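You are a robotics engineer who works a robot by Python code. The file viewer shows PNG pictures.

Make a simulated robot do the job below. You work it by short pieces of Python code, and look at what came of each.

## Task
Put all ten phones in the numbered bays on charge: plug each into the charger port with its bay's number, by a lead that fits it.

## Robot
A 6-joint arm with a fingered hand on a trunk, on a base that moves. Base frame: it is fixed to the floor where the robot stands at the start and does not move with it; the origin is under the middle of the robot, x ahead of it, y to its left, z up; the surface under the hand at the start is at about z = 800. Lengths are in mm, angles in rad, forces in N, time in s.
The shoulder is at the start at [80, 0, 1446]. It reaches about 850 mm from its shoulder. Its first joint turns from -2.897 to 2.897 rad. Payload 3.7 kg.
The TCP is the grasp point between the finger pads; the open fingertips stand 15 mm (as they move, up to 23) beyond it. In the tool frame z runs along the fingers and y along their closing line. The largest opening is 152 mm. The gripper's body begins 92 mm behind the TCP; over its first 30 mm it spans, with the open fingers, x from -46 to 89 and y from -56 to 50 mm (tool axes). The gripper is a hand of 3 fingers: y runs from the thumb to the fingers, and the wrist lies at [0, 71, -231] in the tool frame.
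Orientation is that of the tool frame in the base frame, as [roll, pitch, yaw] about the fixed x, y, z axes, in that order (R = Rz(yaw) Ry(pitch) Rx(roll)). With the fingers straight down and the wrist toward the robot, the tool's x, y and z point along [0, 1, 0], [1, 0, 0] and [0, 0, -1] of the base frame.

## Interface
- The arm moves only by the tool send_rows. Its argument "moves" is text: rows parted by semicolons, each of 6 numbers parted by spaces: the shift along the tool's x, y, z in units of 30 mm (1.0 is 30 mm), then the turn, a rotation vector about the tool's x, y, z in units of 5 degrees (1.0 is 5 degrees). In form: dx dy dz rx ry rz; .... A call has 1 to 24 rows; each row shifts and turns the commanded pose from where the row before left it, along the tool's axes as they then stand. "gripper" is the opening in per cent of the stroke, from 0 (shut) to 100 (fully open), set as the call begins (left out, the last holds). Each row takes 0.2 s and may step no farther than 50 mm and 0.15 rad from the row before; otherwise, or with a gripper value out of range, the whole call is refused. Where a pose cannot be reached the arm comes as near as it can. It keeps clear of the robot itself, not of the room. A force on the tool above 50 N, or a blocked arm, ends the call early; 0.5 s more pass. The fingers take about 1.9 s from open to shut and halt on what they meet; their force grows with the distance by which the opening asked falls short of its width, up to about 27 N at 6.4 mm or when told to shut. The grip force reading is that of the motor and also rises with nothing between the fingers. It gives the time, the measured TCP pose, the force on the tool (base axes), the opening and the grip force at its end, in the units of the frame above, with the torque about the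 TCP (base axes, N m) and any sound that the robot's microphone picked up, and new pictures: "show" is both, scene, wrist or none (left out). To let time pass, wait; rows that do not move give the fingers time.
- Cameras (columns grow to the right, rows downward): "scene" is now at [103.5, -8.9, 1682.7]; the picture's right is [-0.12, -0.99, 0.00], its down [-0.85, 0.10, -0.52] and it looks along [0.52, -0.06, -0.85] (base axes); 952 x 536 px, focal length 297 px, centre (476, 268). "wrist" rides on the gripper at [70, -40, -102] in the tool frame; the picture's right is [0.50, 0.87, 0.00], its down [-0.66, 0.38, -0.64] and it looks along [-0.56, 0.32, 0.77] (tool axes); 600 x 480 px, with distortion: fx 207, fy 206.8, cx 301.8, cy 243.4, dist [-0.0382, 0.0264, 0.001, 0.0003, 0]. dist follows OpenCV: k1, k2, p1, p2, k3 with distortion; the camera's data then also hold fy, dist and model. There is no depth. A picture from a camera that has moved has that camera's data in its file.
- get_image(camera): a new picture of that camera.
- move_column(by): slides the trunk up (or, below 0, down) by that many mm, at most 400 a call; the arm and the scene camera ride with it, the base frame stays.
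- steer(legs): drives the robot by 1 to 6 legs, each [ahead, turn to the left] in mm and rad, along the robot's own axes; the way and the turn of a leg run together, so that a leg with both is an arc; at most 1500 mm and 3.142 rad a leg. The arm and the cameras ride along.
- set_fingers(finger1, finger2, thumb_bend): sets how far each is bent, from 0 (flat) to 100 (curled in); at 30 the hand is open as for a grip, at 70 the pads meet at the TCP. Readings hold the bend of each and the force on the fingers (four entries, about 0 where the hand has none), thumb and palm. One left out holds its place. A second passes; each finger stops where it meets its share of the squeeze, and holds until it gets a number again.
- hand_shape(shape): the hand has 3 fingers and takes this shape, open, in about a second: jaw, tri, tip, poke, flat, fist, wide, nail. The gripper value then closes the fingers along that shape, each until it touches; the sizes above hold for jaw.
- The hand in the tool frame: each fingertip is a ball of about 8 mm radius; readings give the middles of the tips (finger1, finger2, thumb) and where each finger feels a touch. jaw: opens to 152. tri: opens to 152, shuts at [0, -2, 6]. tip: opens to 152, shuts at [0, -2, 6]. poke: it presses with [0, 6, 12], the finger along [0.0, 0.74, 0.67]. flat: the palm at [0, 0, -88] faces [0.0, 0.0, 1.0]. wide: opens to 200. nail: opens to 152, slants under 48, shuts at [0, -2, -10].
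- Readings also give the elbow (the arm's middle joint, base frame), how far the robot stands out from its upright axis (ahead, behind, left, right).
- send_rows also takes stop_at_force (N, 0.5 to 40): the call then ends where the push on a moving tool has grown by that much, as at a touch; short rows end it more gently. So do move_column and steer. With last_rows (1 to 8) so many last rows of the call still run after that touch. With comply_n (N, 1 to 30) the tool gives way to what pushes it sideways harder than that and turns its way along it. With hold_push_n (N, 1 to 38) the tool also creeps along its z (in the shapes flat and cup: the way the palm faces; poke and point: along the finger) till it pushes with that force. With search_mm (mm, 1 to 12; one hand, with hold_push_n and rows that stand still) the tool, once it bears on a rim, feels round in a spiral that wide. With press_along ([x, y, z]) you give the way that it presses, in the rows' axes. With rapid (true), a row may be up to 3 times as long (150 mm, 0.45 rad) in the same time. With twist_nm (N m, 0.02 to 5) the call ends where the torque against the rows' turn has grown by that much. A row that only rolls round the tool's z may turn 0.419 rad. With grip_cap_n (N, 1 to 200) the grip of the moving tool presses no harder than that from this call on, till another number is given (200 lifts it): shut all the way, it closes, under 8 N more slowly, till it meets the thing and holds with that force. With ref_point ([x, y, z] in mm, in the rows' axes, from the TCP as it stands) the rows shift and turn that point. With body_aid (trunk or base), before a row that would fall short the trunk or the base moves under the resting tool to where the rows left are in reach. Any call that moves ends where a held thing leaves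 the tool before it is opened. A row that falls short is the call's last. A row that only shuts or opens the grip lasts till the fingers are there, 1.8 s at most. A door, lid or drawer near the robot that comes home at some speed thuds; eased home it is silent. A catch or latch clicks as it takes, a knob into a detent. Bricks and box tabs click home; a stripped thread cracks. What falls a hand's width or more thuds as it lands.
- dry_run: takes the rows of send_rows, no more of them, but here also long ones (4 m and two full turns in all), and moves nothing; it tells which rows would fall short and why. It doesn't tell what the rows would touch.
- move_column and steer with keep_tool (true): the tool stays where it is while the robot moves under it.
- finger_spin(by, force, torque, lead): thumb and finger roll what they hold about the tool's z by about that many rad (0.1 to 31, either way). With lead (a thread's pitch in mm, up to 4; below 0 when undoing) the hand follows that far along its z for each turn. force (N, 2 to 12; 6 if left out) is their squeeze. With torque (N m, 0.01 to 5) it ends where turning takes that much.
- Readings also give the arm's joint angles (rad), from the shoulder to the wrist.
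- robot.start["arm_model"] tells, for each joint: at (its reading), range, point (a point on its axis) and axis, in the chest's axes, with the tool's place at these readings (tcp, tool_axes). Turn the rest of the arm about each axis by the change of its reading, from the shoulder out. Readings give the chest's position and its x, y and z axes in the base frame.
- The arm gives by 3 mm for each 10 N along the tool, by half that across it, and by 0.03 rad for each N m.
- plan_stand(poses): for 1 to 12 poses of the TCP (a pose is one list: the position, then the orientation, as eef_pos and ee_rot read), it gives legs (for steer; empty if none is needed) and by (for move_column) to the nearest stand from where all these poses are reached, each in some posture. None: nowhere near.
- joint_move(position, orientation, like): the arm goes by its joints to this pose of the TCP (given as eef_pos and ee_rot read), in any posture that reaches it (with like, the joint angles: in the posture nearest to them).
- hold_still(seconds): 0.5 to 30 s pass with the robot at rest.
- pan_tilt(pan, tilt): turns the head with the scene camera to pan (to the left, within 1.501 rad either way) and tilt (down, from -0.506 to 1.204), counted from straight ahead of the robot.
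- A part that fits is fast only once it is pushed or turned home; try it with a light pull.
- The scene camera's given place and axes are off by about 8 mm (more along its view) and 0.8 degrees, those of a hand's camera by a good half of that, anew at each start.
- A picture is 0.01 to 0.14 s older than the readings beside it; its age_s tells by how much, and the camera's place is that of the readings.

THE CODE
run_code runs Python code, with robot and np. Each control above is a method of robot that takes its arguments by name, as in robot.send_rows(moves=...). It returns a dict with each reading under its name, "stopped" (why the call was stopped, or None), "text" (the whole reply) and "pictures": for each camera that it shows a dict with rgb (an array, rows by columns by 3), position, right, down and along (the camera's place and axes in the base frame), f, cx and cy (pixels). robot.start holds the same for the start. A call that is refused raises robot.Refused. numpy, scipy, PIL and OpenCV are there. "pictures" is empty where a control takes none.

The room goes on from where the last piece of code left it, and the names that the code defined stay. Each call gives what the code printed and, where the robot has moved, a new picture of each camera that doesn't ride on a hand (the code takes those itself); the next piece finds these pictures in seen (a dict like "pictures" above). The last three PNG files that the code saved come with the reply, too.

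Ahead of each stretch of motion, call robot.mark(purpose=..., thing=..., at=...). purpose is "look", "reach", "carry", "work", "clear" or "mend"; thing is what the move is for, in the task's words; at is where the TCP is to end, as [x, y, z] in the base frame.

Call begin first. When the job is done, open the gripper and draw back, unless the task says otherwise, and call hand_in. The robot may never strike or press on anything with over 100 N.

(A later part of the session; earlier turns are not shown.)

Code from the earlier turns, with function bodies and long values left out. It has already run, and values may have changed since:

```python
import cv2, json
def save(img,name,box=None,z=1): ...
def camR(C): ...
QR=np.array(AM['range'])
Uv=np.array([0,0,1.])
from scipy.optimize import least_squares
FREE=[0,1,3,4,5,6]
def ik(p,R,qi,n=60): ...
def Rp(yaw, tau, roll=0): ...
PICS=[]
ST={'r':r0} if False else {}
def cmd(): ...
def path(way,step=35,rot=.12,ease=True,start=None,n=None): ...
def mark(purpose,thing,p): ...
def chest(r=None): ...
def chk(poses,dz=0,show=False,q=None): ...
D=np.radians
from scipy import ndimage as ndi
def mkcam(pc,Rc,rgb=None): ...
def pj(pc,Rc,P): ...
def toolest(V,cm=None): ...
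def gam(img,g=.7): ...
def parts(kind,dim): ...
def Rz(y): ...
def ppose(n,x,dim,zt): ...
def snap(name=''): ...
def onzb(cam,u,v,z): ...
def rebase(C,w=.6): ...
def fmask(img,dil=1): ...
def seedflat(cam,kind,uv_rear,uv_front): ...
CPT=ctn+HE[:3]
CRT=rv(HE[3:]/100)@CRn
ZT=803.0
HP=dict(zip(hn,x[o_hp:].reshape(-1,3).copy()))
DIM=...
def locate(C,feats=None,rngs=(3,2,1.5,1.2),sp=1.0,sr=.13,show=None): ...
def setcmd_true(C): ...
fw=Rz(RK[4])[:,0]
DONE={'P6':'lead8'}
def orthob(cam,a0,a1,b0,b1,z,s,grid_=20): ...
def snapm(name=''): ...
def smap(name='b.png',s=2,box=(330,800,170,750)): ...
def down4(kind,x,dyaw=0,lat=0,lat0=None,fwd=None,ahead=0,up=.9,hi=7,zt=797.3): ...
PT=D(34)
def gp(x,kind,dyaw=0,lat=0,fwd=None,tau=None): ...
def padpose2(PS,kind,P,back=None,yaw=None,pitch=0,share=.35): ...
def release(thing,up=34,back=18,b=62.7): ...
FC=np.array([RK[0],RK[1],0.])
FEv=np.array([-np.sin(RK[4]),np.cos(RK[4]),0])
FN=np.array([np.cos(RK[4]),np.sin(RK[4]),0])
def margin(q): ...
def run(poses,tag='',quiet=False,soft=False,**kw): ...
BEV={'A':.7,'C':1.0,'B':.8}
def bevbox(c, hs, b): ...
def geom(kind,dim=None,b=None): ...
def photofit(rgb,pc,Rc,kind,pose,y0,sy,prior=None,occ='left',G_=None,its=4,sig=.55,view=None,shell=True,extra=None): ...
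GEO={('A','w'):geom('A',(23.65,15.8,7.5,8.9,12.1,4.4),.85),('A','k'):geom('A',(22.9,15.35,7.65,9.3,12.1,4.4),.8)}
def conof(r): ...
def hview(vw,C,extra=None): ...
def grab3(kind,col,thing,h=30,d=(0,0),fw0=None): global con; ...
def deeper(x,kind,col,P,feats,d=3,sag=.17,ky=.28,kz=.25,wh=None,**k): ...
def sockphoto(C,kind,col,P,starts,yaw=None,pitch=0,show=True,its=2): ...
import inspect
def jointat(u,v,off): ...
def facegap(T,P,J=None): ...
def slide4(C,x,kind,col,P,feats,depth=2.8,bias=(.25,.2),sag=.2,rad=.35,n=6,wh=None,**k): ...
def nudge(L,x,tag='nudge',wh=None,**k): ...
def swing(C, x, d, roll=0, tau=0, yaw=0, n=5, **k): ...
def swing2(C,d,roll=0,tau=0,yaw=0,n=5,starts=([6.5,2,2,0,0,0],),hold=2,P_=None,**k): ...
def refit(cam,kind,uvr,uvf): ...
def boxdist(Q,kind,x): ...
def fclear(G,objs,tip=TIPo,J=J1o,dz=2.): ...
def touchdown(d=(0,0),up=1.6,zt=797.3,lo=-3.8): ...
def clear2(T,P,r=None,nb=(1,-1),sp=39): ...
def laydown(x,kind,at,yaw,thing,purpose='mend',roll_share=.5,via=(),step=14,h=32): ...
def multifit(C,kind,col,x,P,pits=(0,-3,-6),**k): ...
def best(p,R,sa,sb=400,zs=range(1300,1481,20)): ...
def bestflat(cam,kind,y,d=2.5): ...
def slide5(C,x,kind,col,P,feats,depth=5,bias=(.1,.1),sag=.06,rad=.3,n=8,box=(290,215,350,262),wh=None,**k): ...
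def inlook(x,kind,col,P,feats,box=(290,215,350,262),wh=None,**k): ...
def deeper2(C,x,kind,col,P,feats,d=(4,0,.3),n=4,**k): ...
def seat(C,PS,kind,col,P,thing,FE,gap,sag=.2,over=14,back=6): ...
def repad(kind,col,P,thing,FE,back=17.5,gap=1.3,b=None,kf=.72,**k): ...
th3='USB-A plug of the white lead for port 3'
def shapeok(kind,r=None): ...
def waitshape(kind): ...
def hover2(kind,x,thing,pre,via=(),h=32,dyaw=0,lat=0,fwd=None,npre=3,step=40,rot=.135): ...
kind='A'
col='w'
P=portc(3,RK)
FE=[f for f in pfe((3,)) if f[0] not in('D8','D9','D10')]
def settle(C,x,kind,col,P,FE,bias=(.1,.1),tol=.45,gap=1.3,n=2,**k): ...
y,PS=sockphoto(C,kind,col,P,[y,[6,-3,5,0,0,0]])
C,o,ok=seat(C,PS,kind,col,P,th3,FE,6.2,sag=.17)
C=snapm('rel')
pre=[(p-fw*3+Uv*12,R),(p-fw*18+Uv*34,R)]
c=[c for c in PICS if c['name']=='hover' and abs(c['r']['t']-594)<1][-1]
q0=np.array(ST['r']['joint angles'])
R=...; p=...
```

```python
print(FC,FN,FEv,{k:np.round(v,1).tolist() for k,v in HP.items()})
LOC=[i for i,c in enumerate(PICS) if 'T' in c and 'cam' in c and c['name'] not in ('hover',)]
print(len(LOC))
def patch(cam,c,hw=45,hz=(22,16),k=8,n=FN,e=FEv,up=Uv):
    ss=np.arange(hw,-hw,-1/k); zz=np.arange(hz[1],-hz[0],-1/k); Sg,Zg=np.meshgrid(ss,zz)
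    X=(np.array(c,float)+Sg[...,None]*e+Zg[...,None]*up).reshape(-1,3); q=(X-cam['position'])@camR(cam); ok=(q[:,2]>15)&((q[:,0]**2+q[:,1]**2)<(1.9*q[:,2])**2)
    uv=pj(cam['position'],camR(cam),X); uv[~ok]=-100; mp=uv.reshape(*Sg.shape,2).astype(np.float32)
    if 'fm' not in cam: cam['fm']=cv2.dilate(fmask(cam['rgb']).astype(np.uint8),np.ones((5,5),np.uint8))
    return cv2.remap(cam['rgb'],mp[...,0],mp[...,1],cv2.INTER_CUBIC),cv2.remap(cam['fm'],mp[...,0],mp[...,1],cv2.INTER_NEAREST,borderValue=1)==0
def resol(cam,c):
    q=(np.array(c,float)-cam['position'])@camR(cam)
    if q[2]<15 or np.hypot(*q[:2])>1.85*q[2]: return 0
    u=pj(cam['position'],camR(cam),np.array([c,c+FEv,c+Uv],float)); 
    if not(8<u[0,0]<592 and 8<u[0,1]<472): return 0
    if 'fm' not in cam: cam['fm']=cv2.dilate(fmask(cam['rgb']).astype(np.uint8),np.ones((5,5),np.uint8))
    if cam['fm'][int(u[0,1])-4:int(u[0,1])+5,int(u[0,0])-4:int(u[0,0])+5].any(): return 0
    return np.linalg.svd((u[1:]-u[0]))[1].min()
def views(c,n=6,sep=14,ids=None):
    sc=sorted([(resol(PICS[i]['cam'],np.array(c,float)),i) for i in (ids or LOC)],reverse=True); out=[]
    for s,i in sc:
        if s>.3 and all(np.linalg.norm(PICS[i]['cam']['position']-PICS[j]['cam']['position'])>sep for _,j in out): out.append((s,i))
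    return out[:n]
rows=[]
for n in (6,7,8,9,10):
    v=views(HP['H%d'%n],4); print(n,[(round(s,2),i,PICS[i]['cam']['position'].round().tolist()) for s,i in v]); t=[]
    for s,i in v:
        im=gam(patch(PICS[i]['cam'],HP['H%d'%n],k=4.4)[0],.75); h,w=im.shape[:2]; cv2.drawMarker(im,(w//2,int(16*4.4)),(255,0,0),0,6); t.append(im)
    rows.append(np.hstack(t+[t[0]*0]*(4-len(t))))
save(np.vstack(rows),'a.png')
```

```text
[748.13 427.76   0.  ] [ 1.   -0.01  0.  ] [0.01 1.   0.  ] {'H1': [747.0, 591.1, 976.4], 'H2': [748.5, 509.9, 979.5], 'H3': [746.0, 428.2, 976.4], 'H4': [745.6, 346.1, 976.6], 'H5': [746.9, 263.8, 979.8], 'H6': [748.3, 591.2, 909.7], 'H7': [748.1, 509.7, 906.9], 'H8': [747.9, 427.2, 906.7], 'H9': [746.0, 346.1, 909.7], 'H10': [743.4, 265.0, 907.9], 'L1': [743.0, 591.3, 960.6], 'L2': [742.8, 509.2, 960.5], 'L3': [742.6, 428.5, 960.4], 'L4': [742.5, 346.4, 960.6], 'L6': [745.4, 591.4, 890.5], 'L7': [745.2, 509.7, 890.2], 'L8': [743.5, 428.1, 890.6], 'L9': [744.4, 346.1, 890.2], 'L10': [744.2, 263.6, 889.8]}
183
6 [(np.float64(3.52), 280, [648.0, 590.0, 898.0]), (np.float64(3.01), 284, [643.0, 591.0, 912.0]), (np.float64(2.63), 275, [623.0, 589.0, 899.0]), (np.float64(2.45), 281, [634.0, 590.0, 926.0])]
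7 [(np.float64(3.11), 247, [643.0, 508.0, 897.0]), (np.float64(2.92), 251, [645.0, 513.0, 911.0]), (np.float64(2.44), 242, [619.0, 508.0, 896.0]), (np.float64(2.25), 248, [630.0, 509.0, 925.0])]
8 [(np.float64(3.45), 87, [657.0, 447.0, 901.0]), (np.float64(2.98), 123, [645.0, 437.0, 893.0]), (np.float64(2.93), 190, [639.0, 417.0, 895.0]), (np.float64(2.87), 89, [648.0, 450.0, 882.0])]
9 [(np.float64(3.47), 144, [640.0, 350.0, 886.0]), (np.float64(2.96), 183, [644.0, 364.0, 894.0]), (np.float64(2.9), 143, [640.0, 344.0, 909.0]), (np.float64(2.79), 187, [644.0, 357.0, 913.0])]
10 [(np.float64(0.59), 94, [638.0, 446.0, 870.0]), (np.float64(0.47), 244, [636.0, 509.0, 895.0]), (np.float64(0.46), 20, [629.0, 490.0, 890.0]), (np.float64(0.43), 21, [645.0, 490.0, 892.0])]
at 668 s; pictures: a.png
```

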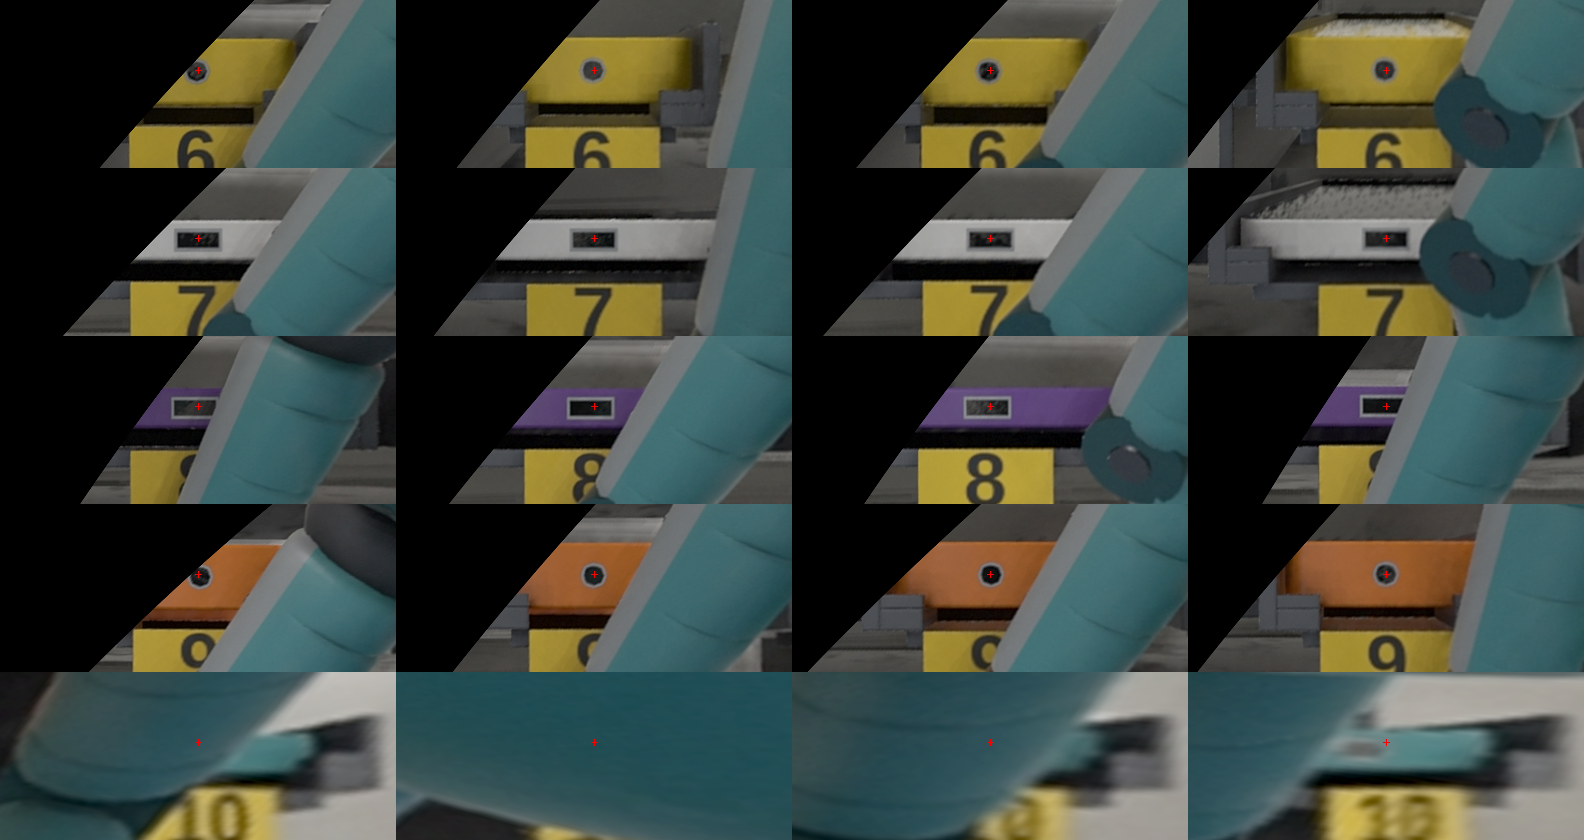

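```python
FPRI=np.mean([cv2.dilate(fmask(c['rgb']).astype(np.uint8),np.ones((3,3),np.uint8)) for c in PICS[::3]],0)
FPRI=cv2.dilate((FPRI>.06).astype(np.uint8),np.ones((9,9),np.uint8))>0
def fm2(cam):
    if 'fm2' not in cam:
        m=fmask(cam['rgb'])&FPRI; m|=(np.mean([0],0)>1)
        cam['fm2']=cv2.dilate((m|FCORE).astype(np.uint8),np.ones((5,5),np.uint8))>0
    return cam['fm2']
poly=np.zeros((480,600),np.uint8)
cv2.fillPoly(poly,[np.array([[20,480],[105,378],[225,255],[232,238],[262,236],[272,252],[258,290],[192,420],[300,400],[420,430],[400,300],[395,240],[430,215],[478,222],[500,330],[530,410],[585,480]],np.int32)],1); FCORE=poly>0
GREY=np.array([1,1,1.])/3; YEL=np.array([.5,.5,-1.])
def edgemeas(cam,X,N,ch,rng=2.,thr=6):
    q=(X-cam['position'])@camR(cam); ok=(q[:,2]>15)&(np.hypot(q[:,0],q[:,1])<1.85*q[:,2])
    if 'lin' not in cam: cam['lin']={}
    key=tuple(np.round(ch,2))
    if key not in cam['lin']: cam['lin'][key]=ndi.spline_filter(ndi.gaussian_filter(cam['rgb'].astype(float)@np.array(ch),.4),3)
    T=np.cross(N,FN); uv=pj(cam['position'],camR(cam),X); t=pj(cam['position'],camR(cam),X+T*.1)-uv; nn=np.c_[-t[:,1],t[:,0]]; nn/=np.linalg.norm(nn,axis=1)[:,None]+1e-12
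    sc=((pj(cam['position'],camR(cam),X+N*.1)-uv)*nn).sum(1)*10; nn*=np.sign(sc)[:,None]; sc=abs(sc)
    ok&=(uv[:,0]>5)&(uv[:,0]<594)&(uv[:,1]>5)&(uv[:,1]<474); uv[~ok]=10; ok&=~fm2(cam)[uv[:,1].round().astype(int),uv[:,0].round().astype(int)]
    ts=np.arange(-rng-.5,rng+.51,.25); pp=uv[:,None]+nn[:,None]*ts[None,:,None]; pr=ndi.map_coordinates(cam['lin'][key],[pp[...,1],pp[...,0]],order=3,prefilter=False,mode='nearest')
    g=(pr[:,4:]-pr[:,:-4]); tg=ts[2:-2]; i=g.argmax(1); ok&=(i>0)&(i<len(tg)-1); i=i.clip(1,len(tg)-2); r_=np.arange(len(X)); a,b,c=g[r_,i-1],g[r_,i],g[r_,i+1]
    d=tg[i]+.25*.5*(a-c)/np.minimum(a-2*b+c,-1e-9); ok&=b>thr
    return uv+nn*d[:,None],nn,np.where(ok,np.minimum(1,b/25),0),sc
def rect3(c,w,h,n=(9,5),inward=False,sides='tblr',ext=(.8,.7)):
    X=[];N=[]
    for s,k in((1,'t'),(-1,'b')):
        if k in sides:
            for t in np.linspace(-ext[0],ext[0],n[0]): X.append(c+FEv*t*w/2+Uv*s*h/2);N.append(Uv*s)
    for s,k in((1,'l'),(-1,'r')):
        if k in sides:
            for t in np.linspace(-ext[1],ext[1],n[1]): X.append(c+FEv*s*w/2+Uv*t*h/2);N.append(FEv*s)
    return np.array(X),np.array(N)*(-1 if inward else 1)
def circ3(c,d,n=16):
    a=np.linspace(0,2*np.pi,n,endpoint=False); N=np.cos(a)[:,None]*FEv+np.sin(a)[:,None]*Uv; return c+N*d/2,N
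KIND={n:('B' if n in(2,5,6,9) else 'C') for n in range(1,11)}
def labshape(y): return rect3(np.array(y[:3]),y[3],y[4],n=(11,7),inward=True)+(YEL,)
def sockshape(n): return (lambda y: circ3(np.array(y[:3]),y[3])+(GREY,)) if KIND[n]=='B' else (lambda y: rect3(np.array(y[:3]),y[3],y[4],n=(7,3),ext=(.72,.4))+(GREY,))
def fitshape(shape,y0,sig,ids,rngs=(3,2,1.5),minsc=.6,wts=None):
    y=np.array(y0,float); y0=y.copy()
    for rng in rngs:
        X,N,ch=shape(y); obs=[]
        for i in ids:
            cam=PICS[i]['cam']; tg,nn,w,sc=edgemeas(cam,X,N,ch,rng); w=w*(sc>minsc)/np.hypot(.3,.15*sc); m=w>0
            if m.sum()>=4: obs.append((cam,m,tg[m],nn[m],w[m]*(wts or {}).get(i,1)))
        if not obs: return y,None,0,0
        f=lambda z: np.concatenate([((pj(c['position'],camR(c),shape(z)[0][m])-tg)*nn).sum(1)*w for c,m,tg,nn,w in obs]+[(z-y0)/sig])
        so=least_squares(f,y,loss='cauchy',f_scale=1.); y=so.x
    return y,np.sqrt(np.diag(np.linalg.inv(so.jac.T@so.jac))),round(float(np.median(abs(so.fun))),2),len(obs)
LAB={};SOC={}
for n in range(1,11):
    l0=HP.get('L%d'%n,np.array([742,264,960.5])); ids=[i for s,i in views(l0,22,sep=7)]
    y,sd,md,k=fitshape(labshape,np.r_[l0,30.4,17],[3,3,3,1,1.5],ids,rngs=(5,3,2,1.5)); LAB[n]=y; print('L',n,y.round(2),sd is not None and sd.round(2),md,k)
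for n in range(1,11):
    h0=HP['H%d'%n]; ids=[i for s,i in views(h0,22,sep=7)]
    y,sd,md,k=fitshape(sockshape(n),np.r_[h0,[3.9,3.9] if KIND[n]=='B' else [9.2,3.4]],[2,2,1,.5,.5],ids,rngs=(2.5,2,1.5,1.2),minsc=.9); SOC[n]=y; print('S',n,y.round(2),sd is not None and sd.round(2),md,k)
```

```text
L 1 [742.96 591.27 960.63  30.4   17.  ] False 0 0
L 2 [744.75 510.3  961.7   30.34  16.87] [0.91 0.92 0.8  1.   1.49] 0.16 2
L 3 [744.34 428.18 960.29  29.94  14.11] [0.06 0.05 0.04 0.1  0.06] 0.29 6
L 4 [743.44 346.25 960.44  29.63  14.08] [0.13 0.07 0.05 0.08 0.08] 0.33 8
L 5 [743.08 263.61 960.76  30.31  14.39] [0.2  0.23 0.11 0.2  0.08] 0.52 8
L 6 [745.84 591.67 890.23  29.68  13.79] [0.17 0.04 0.04 0.06 0.05] 0.18 7
L 7 [745.12 509.81 890.23  29.71  14.05] [0.05 0.03 0.02 0.05 0.04] 0.44 14
L 8 [744.31 427.94 890.2   29.73  13.91] [0.06 0.02 0.02 0.04 0.03] 0.29 22
L 9 [743.46 346.05 890.24  29.78  13.84] [0.09 0.02 0.02 0.04 0.04] 0.29 20
L 10 [742.35 264.2  890.36  29.97  14.27] [0.16 0.12 0.03 0.07 0.06] 0.6 20
S 1 [746.97 591.14 976.41   9.2    3.4 ] False 0 0
S 2 [748.46 510.11 979.46   4.42   3.9 ] [1.44 0.52 0.65 0.11 0.5 ] 0.19 1
S 3 [747.97 428.11 976.87   9.54   3.54] [0.1  0.07 0.08 0.15 0.08] 0.31 6
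S 4 [746.22 346.37 976.56   9.45   3.37] [0.98 0.31 0.36 0.13 0.09] 0.12 2
S 5 [746.33 263.67 979.99   3.79   3.9 ] [1.07 1.3  0.65 0.19 0.5 ] 0.08 1
S 6 [749.63 591.66 909.66   4.48   3.9 ] [0.16 0.03 0.03 0.05 0.5 ] 0.3 7
S 7 [748.7  509.77 906.66   9.63   3.55] [0.06 0.03 0.02 0.06 0.03] 0.38 16
S 8 [748.11 427.98 906.61   9.48   3.47] [0.08 0.02 0.01 0.04 0.03] 0.33 21
S 9 [747.06 346.07 909.75   4.39   3.9 ] [0.11 0.02 0.02 0.03 0.5 ] 0.35 20
S 10 [745.05 265.   906.55   9.2    3.03] [2.06 2.   0.4  0.5  0.33] 0.38 2
at 668 s; pictures: none, as the robot has not moved
```

```python
def bayb(n): return 427.96+81.88*(3-((n-1)%5+1))
def sockc(n): b=bayb(n); return np.array([748.05+.0102*(b-427.96),b,(906.63 if KIND[n]=='C' else 909.7)+(70.15 if n<=5 else 0)])
def labc(n): b=bayb(n); return np.array([744.3+.0102*(b-427.96),b,890.23+(70.15 if n<=5 else 0)])
for k,g in GEO.items(): print(k,[type(a) for a in g]); 
g=GEO['A','w']; print([np.shape(a) for a in g])
for col_ in 'wk':
    g=GEO['A',col_]; print(col_,np.ptp(np.array(g[0][0] if isinstance(g[0],tuple) else g[0]),axis=0))
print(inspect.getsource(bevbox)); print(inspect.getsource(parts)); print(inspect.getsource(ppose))
print([ (i,c['name'],c['r']['t']) for i,c in enumerate(PICS) if c['name'] in('hover','down','lift') and c['r']['t']>540])
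import dis; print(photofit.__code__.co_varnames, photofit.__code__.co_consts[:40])
```

```text
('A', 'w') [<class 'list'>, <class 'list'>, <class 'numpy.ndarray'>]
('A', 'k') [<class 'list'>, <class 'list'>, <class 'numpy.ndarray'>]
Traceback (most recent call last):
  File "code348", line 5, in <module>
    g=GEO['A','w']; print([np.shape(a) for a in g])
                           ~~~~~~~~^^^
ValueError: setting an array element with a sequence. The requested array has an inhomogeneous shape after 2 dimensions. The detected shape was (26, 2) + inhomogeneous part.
at 668 s; pictures: none, as the robot has not moved
```

```python
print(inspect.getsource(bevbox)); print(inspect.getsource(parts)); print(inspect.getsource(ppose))
for col_ in 'wk':
    g=GEO['A',col_]; V=np.vstack([f[0] if np.ndim(f[0])==2 else f[1] for f in g[0]]); print(col_,V.min(0),V.max(0),np.unique(np.round(abs(V[:,2]),2)))
print([ (i,c['name'],c['r']['t']) for i,c in enumerate(PICS) if c['name'] in('hover','down','lift') and c['r']['t']>540])
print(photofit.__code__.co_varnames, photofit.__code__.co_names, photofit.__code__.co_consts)
```

```text
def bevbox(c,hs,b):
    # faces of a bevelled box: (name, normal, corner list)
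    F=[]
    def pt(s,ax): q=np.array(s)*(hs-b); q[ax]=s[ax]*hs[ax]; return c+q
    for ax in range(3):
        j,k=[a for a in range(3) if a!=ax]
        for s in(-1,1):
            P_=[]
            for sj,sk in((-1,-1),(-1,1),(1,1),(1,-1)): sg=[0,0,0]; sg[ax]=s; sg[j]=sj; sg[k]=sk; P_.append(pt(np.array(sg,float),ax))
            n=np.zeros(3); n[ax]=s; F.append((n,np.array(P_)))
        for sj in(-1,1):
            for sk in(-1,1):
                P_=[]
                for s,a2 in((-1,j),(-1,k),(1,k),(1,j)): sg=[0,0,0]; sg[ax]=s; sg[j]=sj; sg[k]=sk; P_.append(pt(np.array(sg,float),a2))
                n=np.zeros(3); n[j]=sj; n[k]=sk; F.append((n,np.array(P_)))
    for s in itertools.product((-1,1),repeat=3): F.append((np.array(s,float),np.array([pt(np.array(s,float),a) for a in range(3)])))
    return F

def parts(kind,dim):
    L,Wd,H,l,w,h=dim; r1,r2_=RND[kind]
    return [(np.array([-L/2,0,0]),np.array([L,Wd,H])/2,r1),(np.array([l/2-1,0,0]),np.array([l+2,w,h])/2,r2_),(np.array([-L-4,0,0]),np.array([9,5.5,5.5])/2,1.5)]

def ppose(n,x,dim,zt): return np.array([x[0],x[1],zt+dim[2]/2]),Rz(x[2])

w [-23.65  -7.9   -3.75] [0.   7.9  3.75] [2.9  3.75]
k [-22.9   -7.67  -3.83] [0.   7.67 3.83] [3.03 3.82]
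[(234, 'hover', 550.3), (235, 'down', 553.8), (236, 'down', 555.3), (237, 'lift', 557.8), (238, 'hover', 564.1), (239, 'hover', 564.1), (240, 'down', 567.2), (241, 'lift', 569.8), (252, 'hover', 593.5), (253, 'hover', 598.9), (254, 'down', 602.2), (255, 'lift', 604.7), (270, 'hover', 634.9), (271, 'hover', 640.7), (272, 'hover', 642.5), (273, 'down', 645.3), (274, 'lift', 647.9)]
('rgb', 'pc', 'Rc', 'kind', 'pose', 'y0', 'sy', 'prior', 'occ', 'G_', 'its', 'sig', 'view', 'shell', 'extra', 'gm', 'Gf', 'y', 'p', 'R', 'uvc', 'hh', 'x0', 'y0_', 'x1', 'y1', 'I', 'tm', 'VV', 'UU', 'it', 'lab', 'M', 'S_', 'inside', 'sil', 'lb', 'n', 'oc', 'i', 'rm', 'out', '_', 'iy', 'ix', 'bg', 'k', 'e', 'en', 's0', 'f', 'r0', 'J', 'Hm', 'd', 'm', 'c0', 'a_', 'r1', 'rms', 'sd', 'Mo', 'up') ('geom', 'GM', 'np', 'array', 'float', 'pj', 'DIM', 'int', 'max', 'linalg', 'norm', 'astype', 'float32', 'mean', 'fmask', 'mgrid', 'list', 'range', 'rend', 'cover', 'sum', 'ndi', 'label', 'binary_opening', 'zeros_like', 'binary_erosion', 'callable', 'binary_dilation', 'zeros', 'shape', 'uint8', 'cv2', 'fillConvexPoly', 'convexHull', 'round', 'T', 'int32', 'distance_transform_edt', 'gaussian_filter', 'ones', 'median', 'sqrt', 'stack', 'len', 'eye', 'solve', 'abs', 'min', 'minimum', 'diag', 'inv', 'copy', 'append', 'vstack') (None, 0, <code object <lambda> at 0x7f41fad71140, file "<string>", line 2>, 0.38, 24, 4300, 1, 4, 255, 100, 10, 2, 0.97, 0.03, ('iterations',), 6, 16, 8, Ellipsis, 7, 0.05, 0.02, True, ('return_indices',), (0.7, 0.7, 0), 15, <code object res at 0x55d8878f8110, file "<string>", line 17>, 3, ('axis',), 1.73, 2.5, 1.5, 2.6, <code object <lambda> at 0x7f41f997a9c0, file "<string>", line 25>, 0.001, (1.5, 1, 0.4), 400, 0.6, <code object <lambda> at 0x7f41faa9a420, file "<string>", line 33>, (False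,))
at 668 s; pictures: none, as the robot has not moved
```

```python
def camof(i):
    c=PICS[i]; T=c.get('T') or toolest(c); return mkcam(T[0]+T[1]@CPT,T[1]@CRT,c['rgb'])
def flatcal2(i,kind,x0,vw=None,occ=None,its=3):
    cam=camof(i); d0=np.array(DIM[kind]); x0=bestflat(cam,kind,x0,2)
    pose=lambda y:(np.array([y[0],y[1],ZT+y[5]/2]),Rz(D(y[2]))); Gf=lambda y: geom(kind,(y[3],y[4],y[5],y[7],y[8],y[8] if kind=='B' else y[9]),max(y[6],.1))
    y0=np.r_[x0[0],x0[1],np.degrees(x0[2]),d0[:3],BEV[kind],d0[3:]]
    y,sd,rms=photofit(cam['rgb'],cam['position'],camR(cam),kind,pose,y0,np.array([.12,.12,.6,.15,.15,.12,.15,.2,.15,.15]),prior=lambda z:(z[3:]-y0[3:])/[2,2,2,.5,1.5,1,.6],occ='left',Gf=Gf,its=its,view=vw); print('  ',i,y.round(2),round(rms,1)); return y
VW=[]
for i,x0 in ((252,[450.2,618.9,D(88.3)]),(253,[450.2,618.9,D(88.3)]),(234,[451.5,618.7,D(88.4)]),(238,[451.5,618.7,D(88.4)]),(270,[473,241,D(-83)]),(272,[473,241,D(-83)])):
    vw=[]; flatcal2(i,'C',np.array(x0),vw); VW.append(vw[-1])
for i,x0 in ((270,[490.5,249,D(-89)]),(272,[490.5,249,D(-89)]),(274,[490.5,249,D(-89)])):
    vw=[]; flatcal2(i,'B',np.array(x0),vw); VW.append(vw[-1])
VW=[cv2.resize(v,(int(v.shape[1]*440/v.shape[0]),440)) for v in VW]; r1=np.hstack(VW[:5]); r2=np.hstack(VW[5:]); W_=max(r1.shape[1],r2.shape[1]); pad=lambda r: np.pad(r,((0,0),(0,W_-r.shape[1]),(0,0)))
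save(np.vstack([pad(r1),pad(r2)]),'a.png')
```

```text
C [450.2 618.8] 88.3 (0.85, 123, 123)
   252 [450.07 618.73  88.42  21.74  11.64   6.65   0.96   5.56   8.46   3.24] 2.7
C [450.1 617.6] 88.2 (0.98, 119, 122)
   253 [449.97 617.39  88.65  21.54  11.36   6.31   0.73   5.1    8.09   3.64] 3.0
C [451.5 618.7] 88.4 (0.65, 99, 99)
   234 [451.36 619.4   88.32  22.56  11.55   5.65   0.9    6.     8.46   1.86] 4.8
C [451.9 619.7] 88.4 (0.64, 98, 98)
   238 [451.83 619.5   88.39  22.    11.72   6.65   0.96   6.51   8.16   2.02] 4.3
C [473.1 239.3] -81.8 (0.92, 109, 121)
   270 [473.35 239.35 -80.76  22.01  11.83   6.41   0.84   4.17   8.23   3.6 ] 4.0
C [470.9 245.1] -94.3 (0.42, 31, 122)
   272 [469.17 246.88 -95.36  18.55   9.33   5.     0.28   5.09   5.6    2.09] 4.3
B [490.5 249.7] -87.1 (0.52, 85, 86)
   270 [490.39 249.34 -88.28  21.26   8.45   8.07   1.05  11.44   2.11   2.6 ] 5.6
B [490.9 250.8] -87.5 (1.02, 107, 108)
   272 [490.57 251.96 -87.96  20.06   8.67   9.38   1.12  11.18   1.92   2.6 ] 7.1
B [489.9 249.3] -89.2 (1.2, 100, 110)
   274 [489.05 250.68 -88.36  19.28   8.87   7.73   1.15  11.86   1.58   2.6 ] 7.5
at 668 s; pictures: a.png
```

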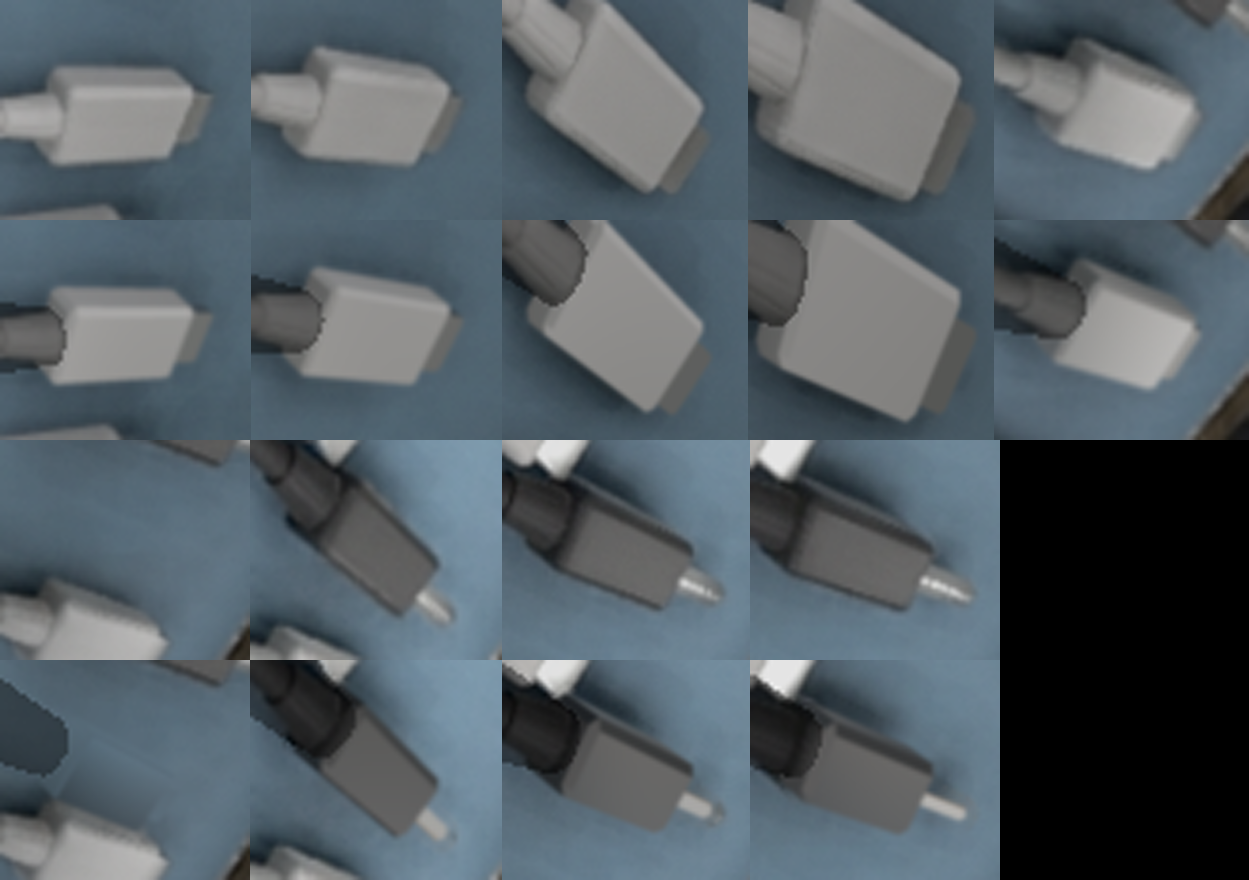

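```python
DIM['C']=(21.9,11.8,6.4,6.3,8.2,2.4); GEO['C','w']=geom('C',(21.9,11.7,6.5,6.3,8.3,2.4),.9)
def findplug(cam,kind,uvr,uvf): return refit(cam,kind,uvr,uvf)
cam=camof(275); save(gam(PICS[275]['rgb'],.6),'b.png',z=1.6)
b9=refit(cam,'B',(46,133),(45,38))
ids=[]
for i,c in enumerate(PICS):
    if c['r']['t']>505:
        cm=camof(i); p=np.r_[b9[:2],807]; q=(p-cm['position'])@camR(cm)
        if q[2]>15 and np.hypot(*q[:2])<1.8*q[2]:
            u=pj(cm['position'],camR(cm),np.array([p+[0,12,0],p-[0,22,0]]))
            if (u>15).all() and (u[:,0]<585).all() and (u[:,1]<230).all(): ids.append((round(np.linalg.norm(u[0]-u[1])),i,c['r']['t']))
print(sorted(ids)[::-1][:12])
```

```text
B [616.8 561.4] 79.6 (0.87, 66, 95)
[]
at 668 s; pictures: b.png
```

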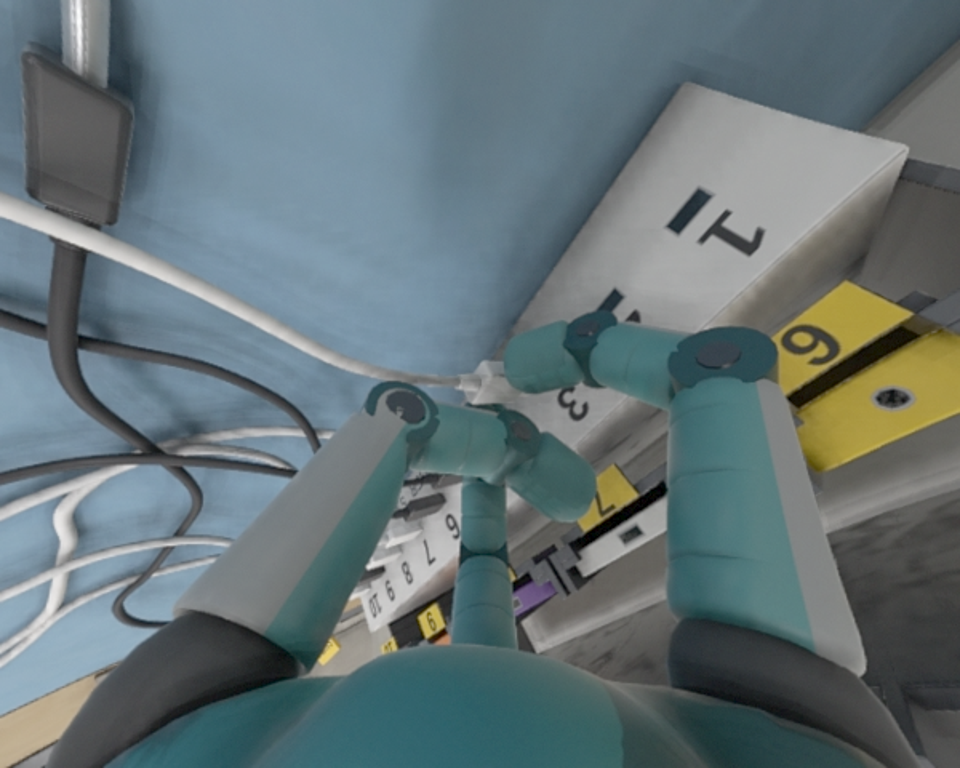

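```python
cam=camof(275)
def wid(cam,a,b,z): return np.linalg.norm(onzb(cam,*a,z)-onzb(cam,*b,z))
print('pin',wid(cam,(62/1.6,30/1.6),(109/1.6,42/1.6),807.2),'top',wid(cam,(24/1.6,120/1.6),(126/1.6,160/1.6),811))
tc8='USB-C plug of the lead in port 8'
c3=bestflat(camof(274),'C',seedflat(camof(274),'C',(343/700*600,181/560*480),(378/700*600,190/560*480)))
Rk=Rp(D(-82),D(36)); o=Rk@np.array(ST['r']['fingertips'][0]); W=np.array([c3[0]+14,c3[1]+12,812.6])
ps=path(list(pre)+[(np.array([630,440,885.]),Rp(D(-15),D(34))),(W-o+[30,15,48],Rp(D(-70),D(35))),(W-o+[0,0,22],Rk)],step=42,rot=.135); print(len(ps),chk(ps+[(W-o,Rk)])[:2])
k=next(i for i,(p,R) in enumerate(ps) if p[2]>=pre[-1][0][2]-2)+1; run(ps[:k],'clear',quiet=True)
mark('reach',tc8,W-o); run(ps[k:],'over')
C=snap('hover'); rebase(C,1); cam=mkcam(cmd()[0]+cmd()[1]@CPT,cmd()[1]@CRT,C['rgb']); C['cam']=cam
save(orthob(cam,400,580,180,330,ZT+6.5,6),'b.png'); save(gam(C['rgb'],.75),'a.png',z=2)
```

```text
pin 4.226605180255758 top 8.760693485167488
C [456.5 242.4] -94.2 (0.89, 118, 119)
14 (np.float64(0.122), np.float64(0.0))
over t 672.3 stop None p [449.25 266.64 833.7 ] err [ 0.8   1.62 -0.77] rerr [-0.09  0.1  -0.28] F [ 0.61  0.79 -0.3 ] ff [0.0, 0.1, 0.1, 0.1, 0.0, 0.0] zc 1442.0
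at 672 s; pictures: scene, b.png, a.png
```

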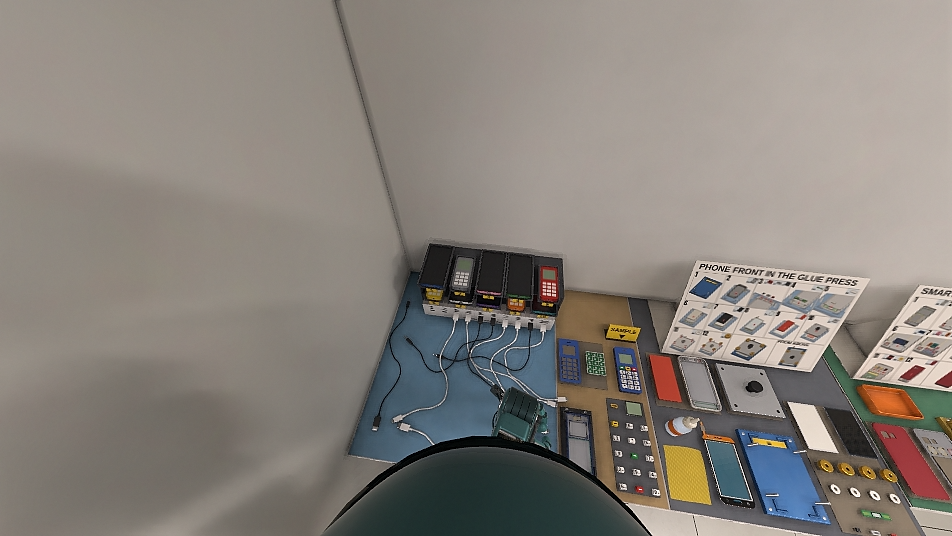

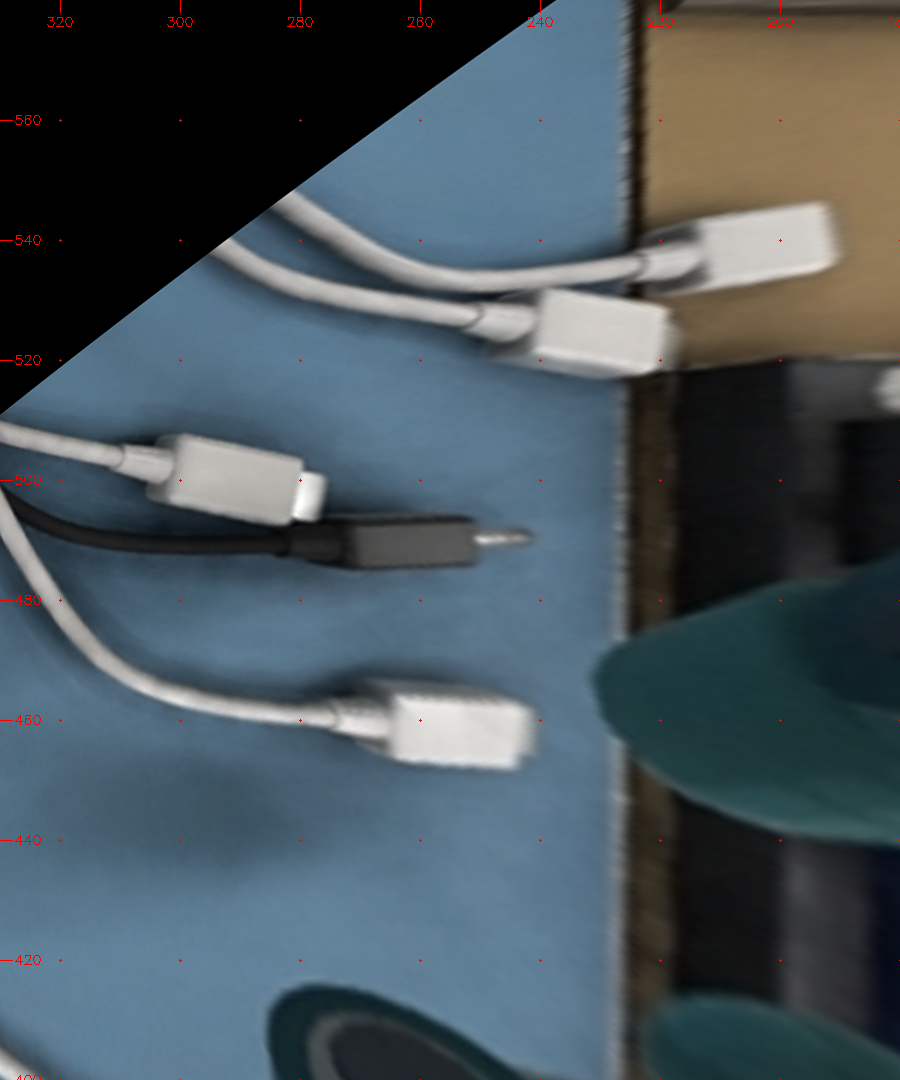

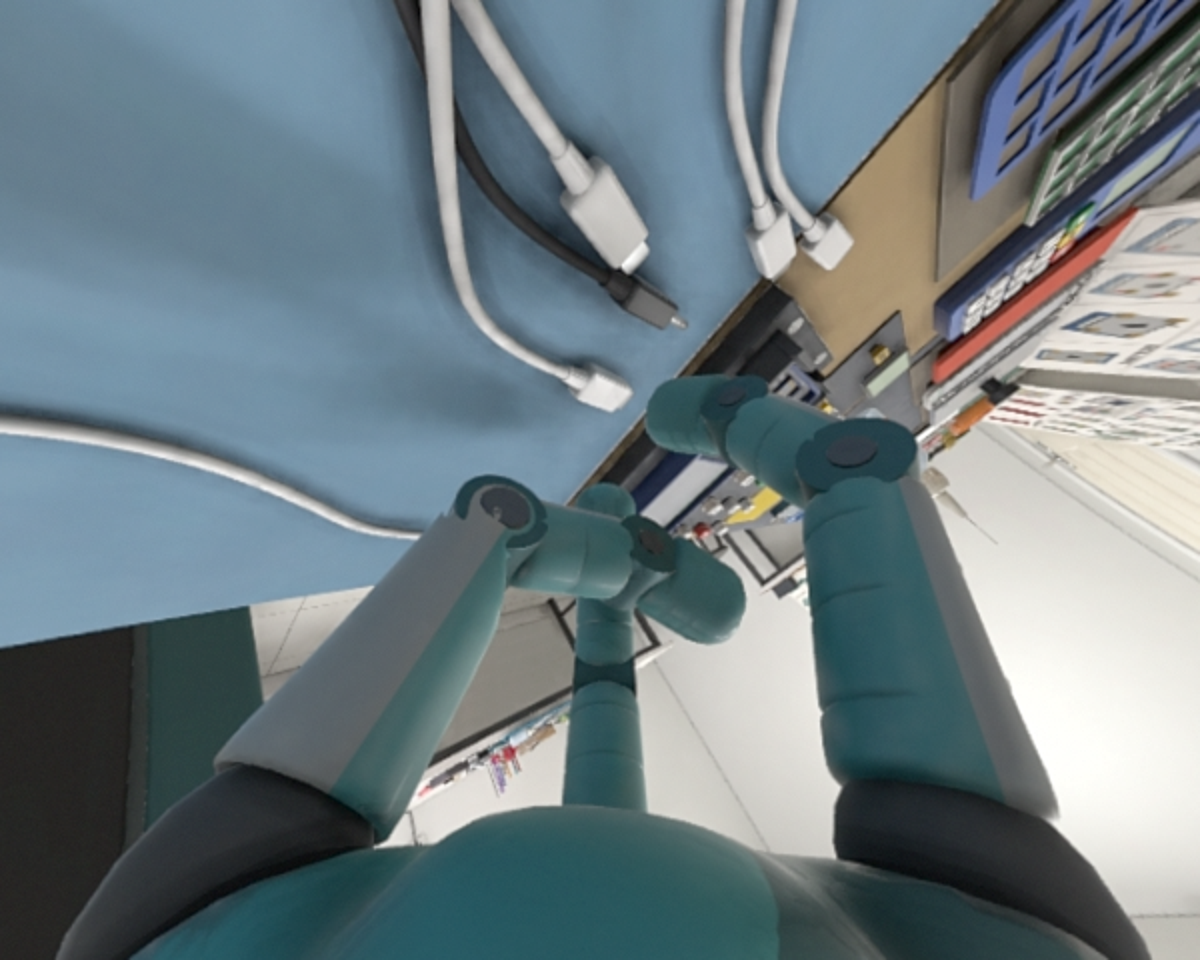

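```python
o=Rk@np.array(ST['r']['fingertips'][0])
run(path([(np.array(w)-o,Rk) for w in [(474,256,819),(473.5,256,812.4)]],step=10),'down',quiet=True)
mark('work',tc8,np.array([456,257,812.4])-o); run(path([(np.array([456,257,812.4])-o,Rk)],step=7),'slide')
p,R=cmd(); c3=hover2('C',np.array([440,244,D(-100)]),tc8,[(p+[2,0,4],R),(p+[0,2,18],R)],fwd=17.5,step=16)
```

```text
slide t 674.6 stop None p [434.01 265.4  812.1 ] err [-0.88 -1.67  1.66] rerr [-0.08  0.05 -0.22] F [-0.19  0.4   0.5 ] ff [0.0, 0.0, 0.1, 0.1, 0.0, 0.0] zc 1442.0
hover rows 6 (np.float64(0.194), np.float64(0.0))
hover t 676.8 stop None p [442.21 260.96 828.1 ] err [-0.83 -0.27  0.5 ] rerr [0.1  0.27 0.31] F [0.31 0.4  0.5 ] ff [0.0, 0.0, 0.0, 0.0, 0.1, 0.0] zc 1442.0
wait [(18.3, -9.5), (18.1, -9.8), (20.5, -10.1)]
fingers None [71.0, 70.0, 98.0] [(18.3, -9.5), (18.5, -9.6), (-26.0, -36.9)] [0.0, 0.0, 0.0, 0.0, 0.0, 0.1]
plug [442.45 245.49] -103.9 shift [2.45 1.49] 0.83 116 117
at 679 s; pictures: scene, a.png
```

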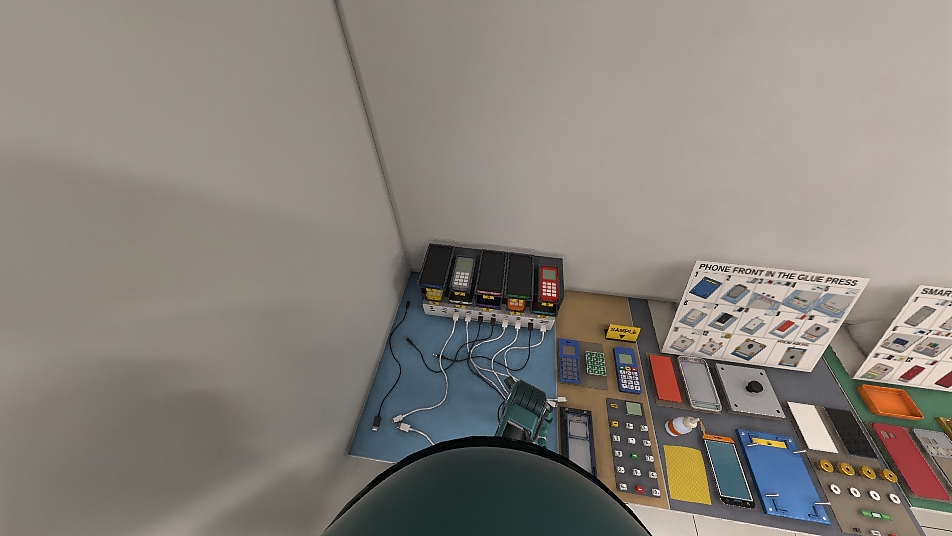

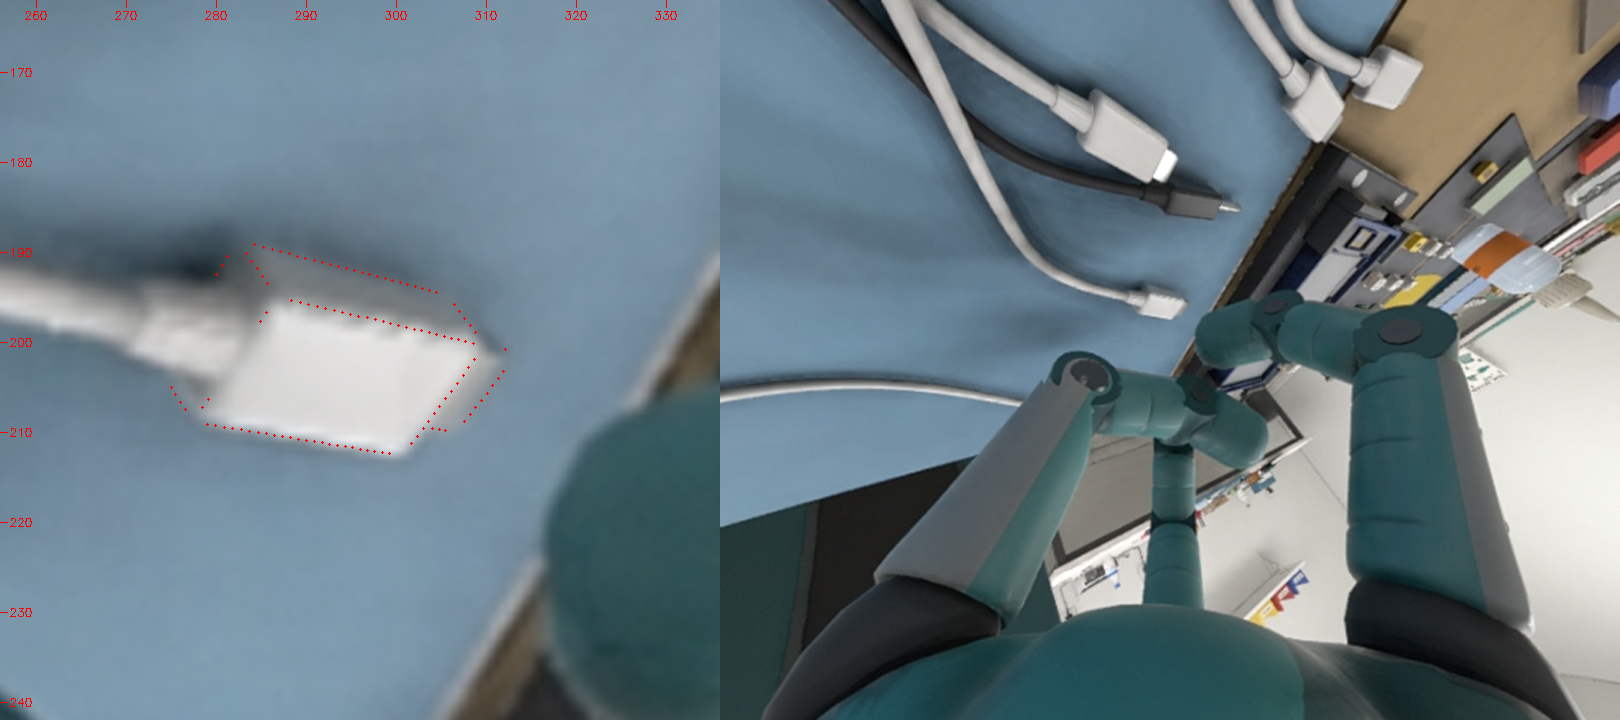

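```python
kind='C'; col='w'; print(chk([gp(c3,'C',D(3),0,19.5)])[:2])
ok=down4('C',c3,D(2),0,None,19.5,up=1.6,zt=798.3)
if ok: x=grab3('C','w',tc8,h=38,fw0=18)
```

```text
(np.float64(0.413), np.float64(0.0))
{'a touch in row 5; it went on from row 7': ''}
touch t 682.2 stop None p [447.19 263.81 796.9 ] err [ 0.31 -0.67  0.8 ] rerr [ 0.19 -0.16 -0.02] F [-0.46 -0.27 -0.6 ] ff [0.0, 0.0, 0.0, 0.0, 0.0, 0.0] zc 1442.0
z 797.8 ok True []
fingers None [72.0, 72.0, 100.0] [(15.5, -9.9), (15.6, -9.2), (-29.4, -40.1)] [13.3, 14.7, 0.0, 0.0, 0.0, 0.0]
closed [array([ 1.5, 13.6, 12.3]), array([  2.2, -13.4,  11.9])] [-0.18 -0.    1.97]
lift t 684.6 stop None p [446.25 262.76 835.3 ] err [-0.62 -1.72  1.2 ] rerr [ 0.19 -0.16 -0.02] F [-0.72  1.19  0.1 ] ff [13.0, 12.9, 0.1, 0.2, 0.0, 0.1] zc 1442.0
[array([ 1.5, 13.6, 12.3]), array([  2.2, -13.4,  11.9])] [array([7.4, 4.6, 6.2]), array([ 6.5, -7.1,  6.3])]
con [ 6.95 -0.58  6.26]
edge [14.   0.9  5.3 11.8 -7.1 12.1]
photo [15.44  2.24  9.37 22.32 11.21 19.04] rms 12.4 contact [-9.4  0.2 -1.4]
at 685 s; pictures: scene, b.png, a.png
```

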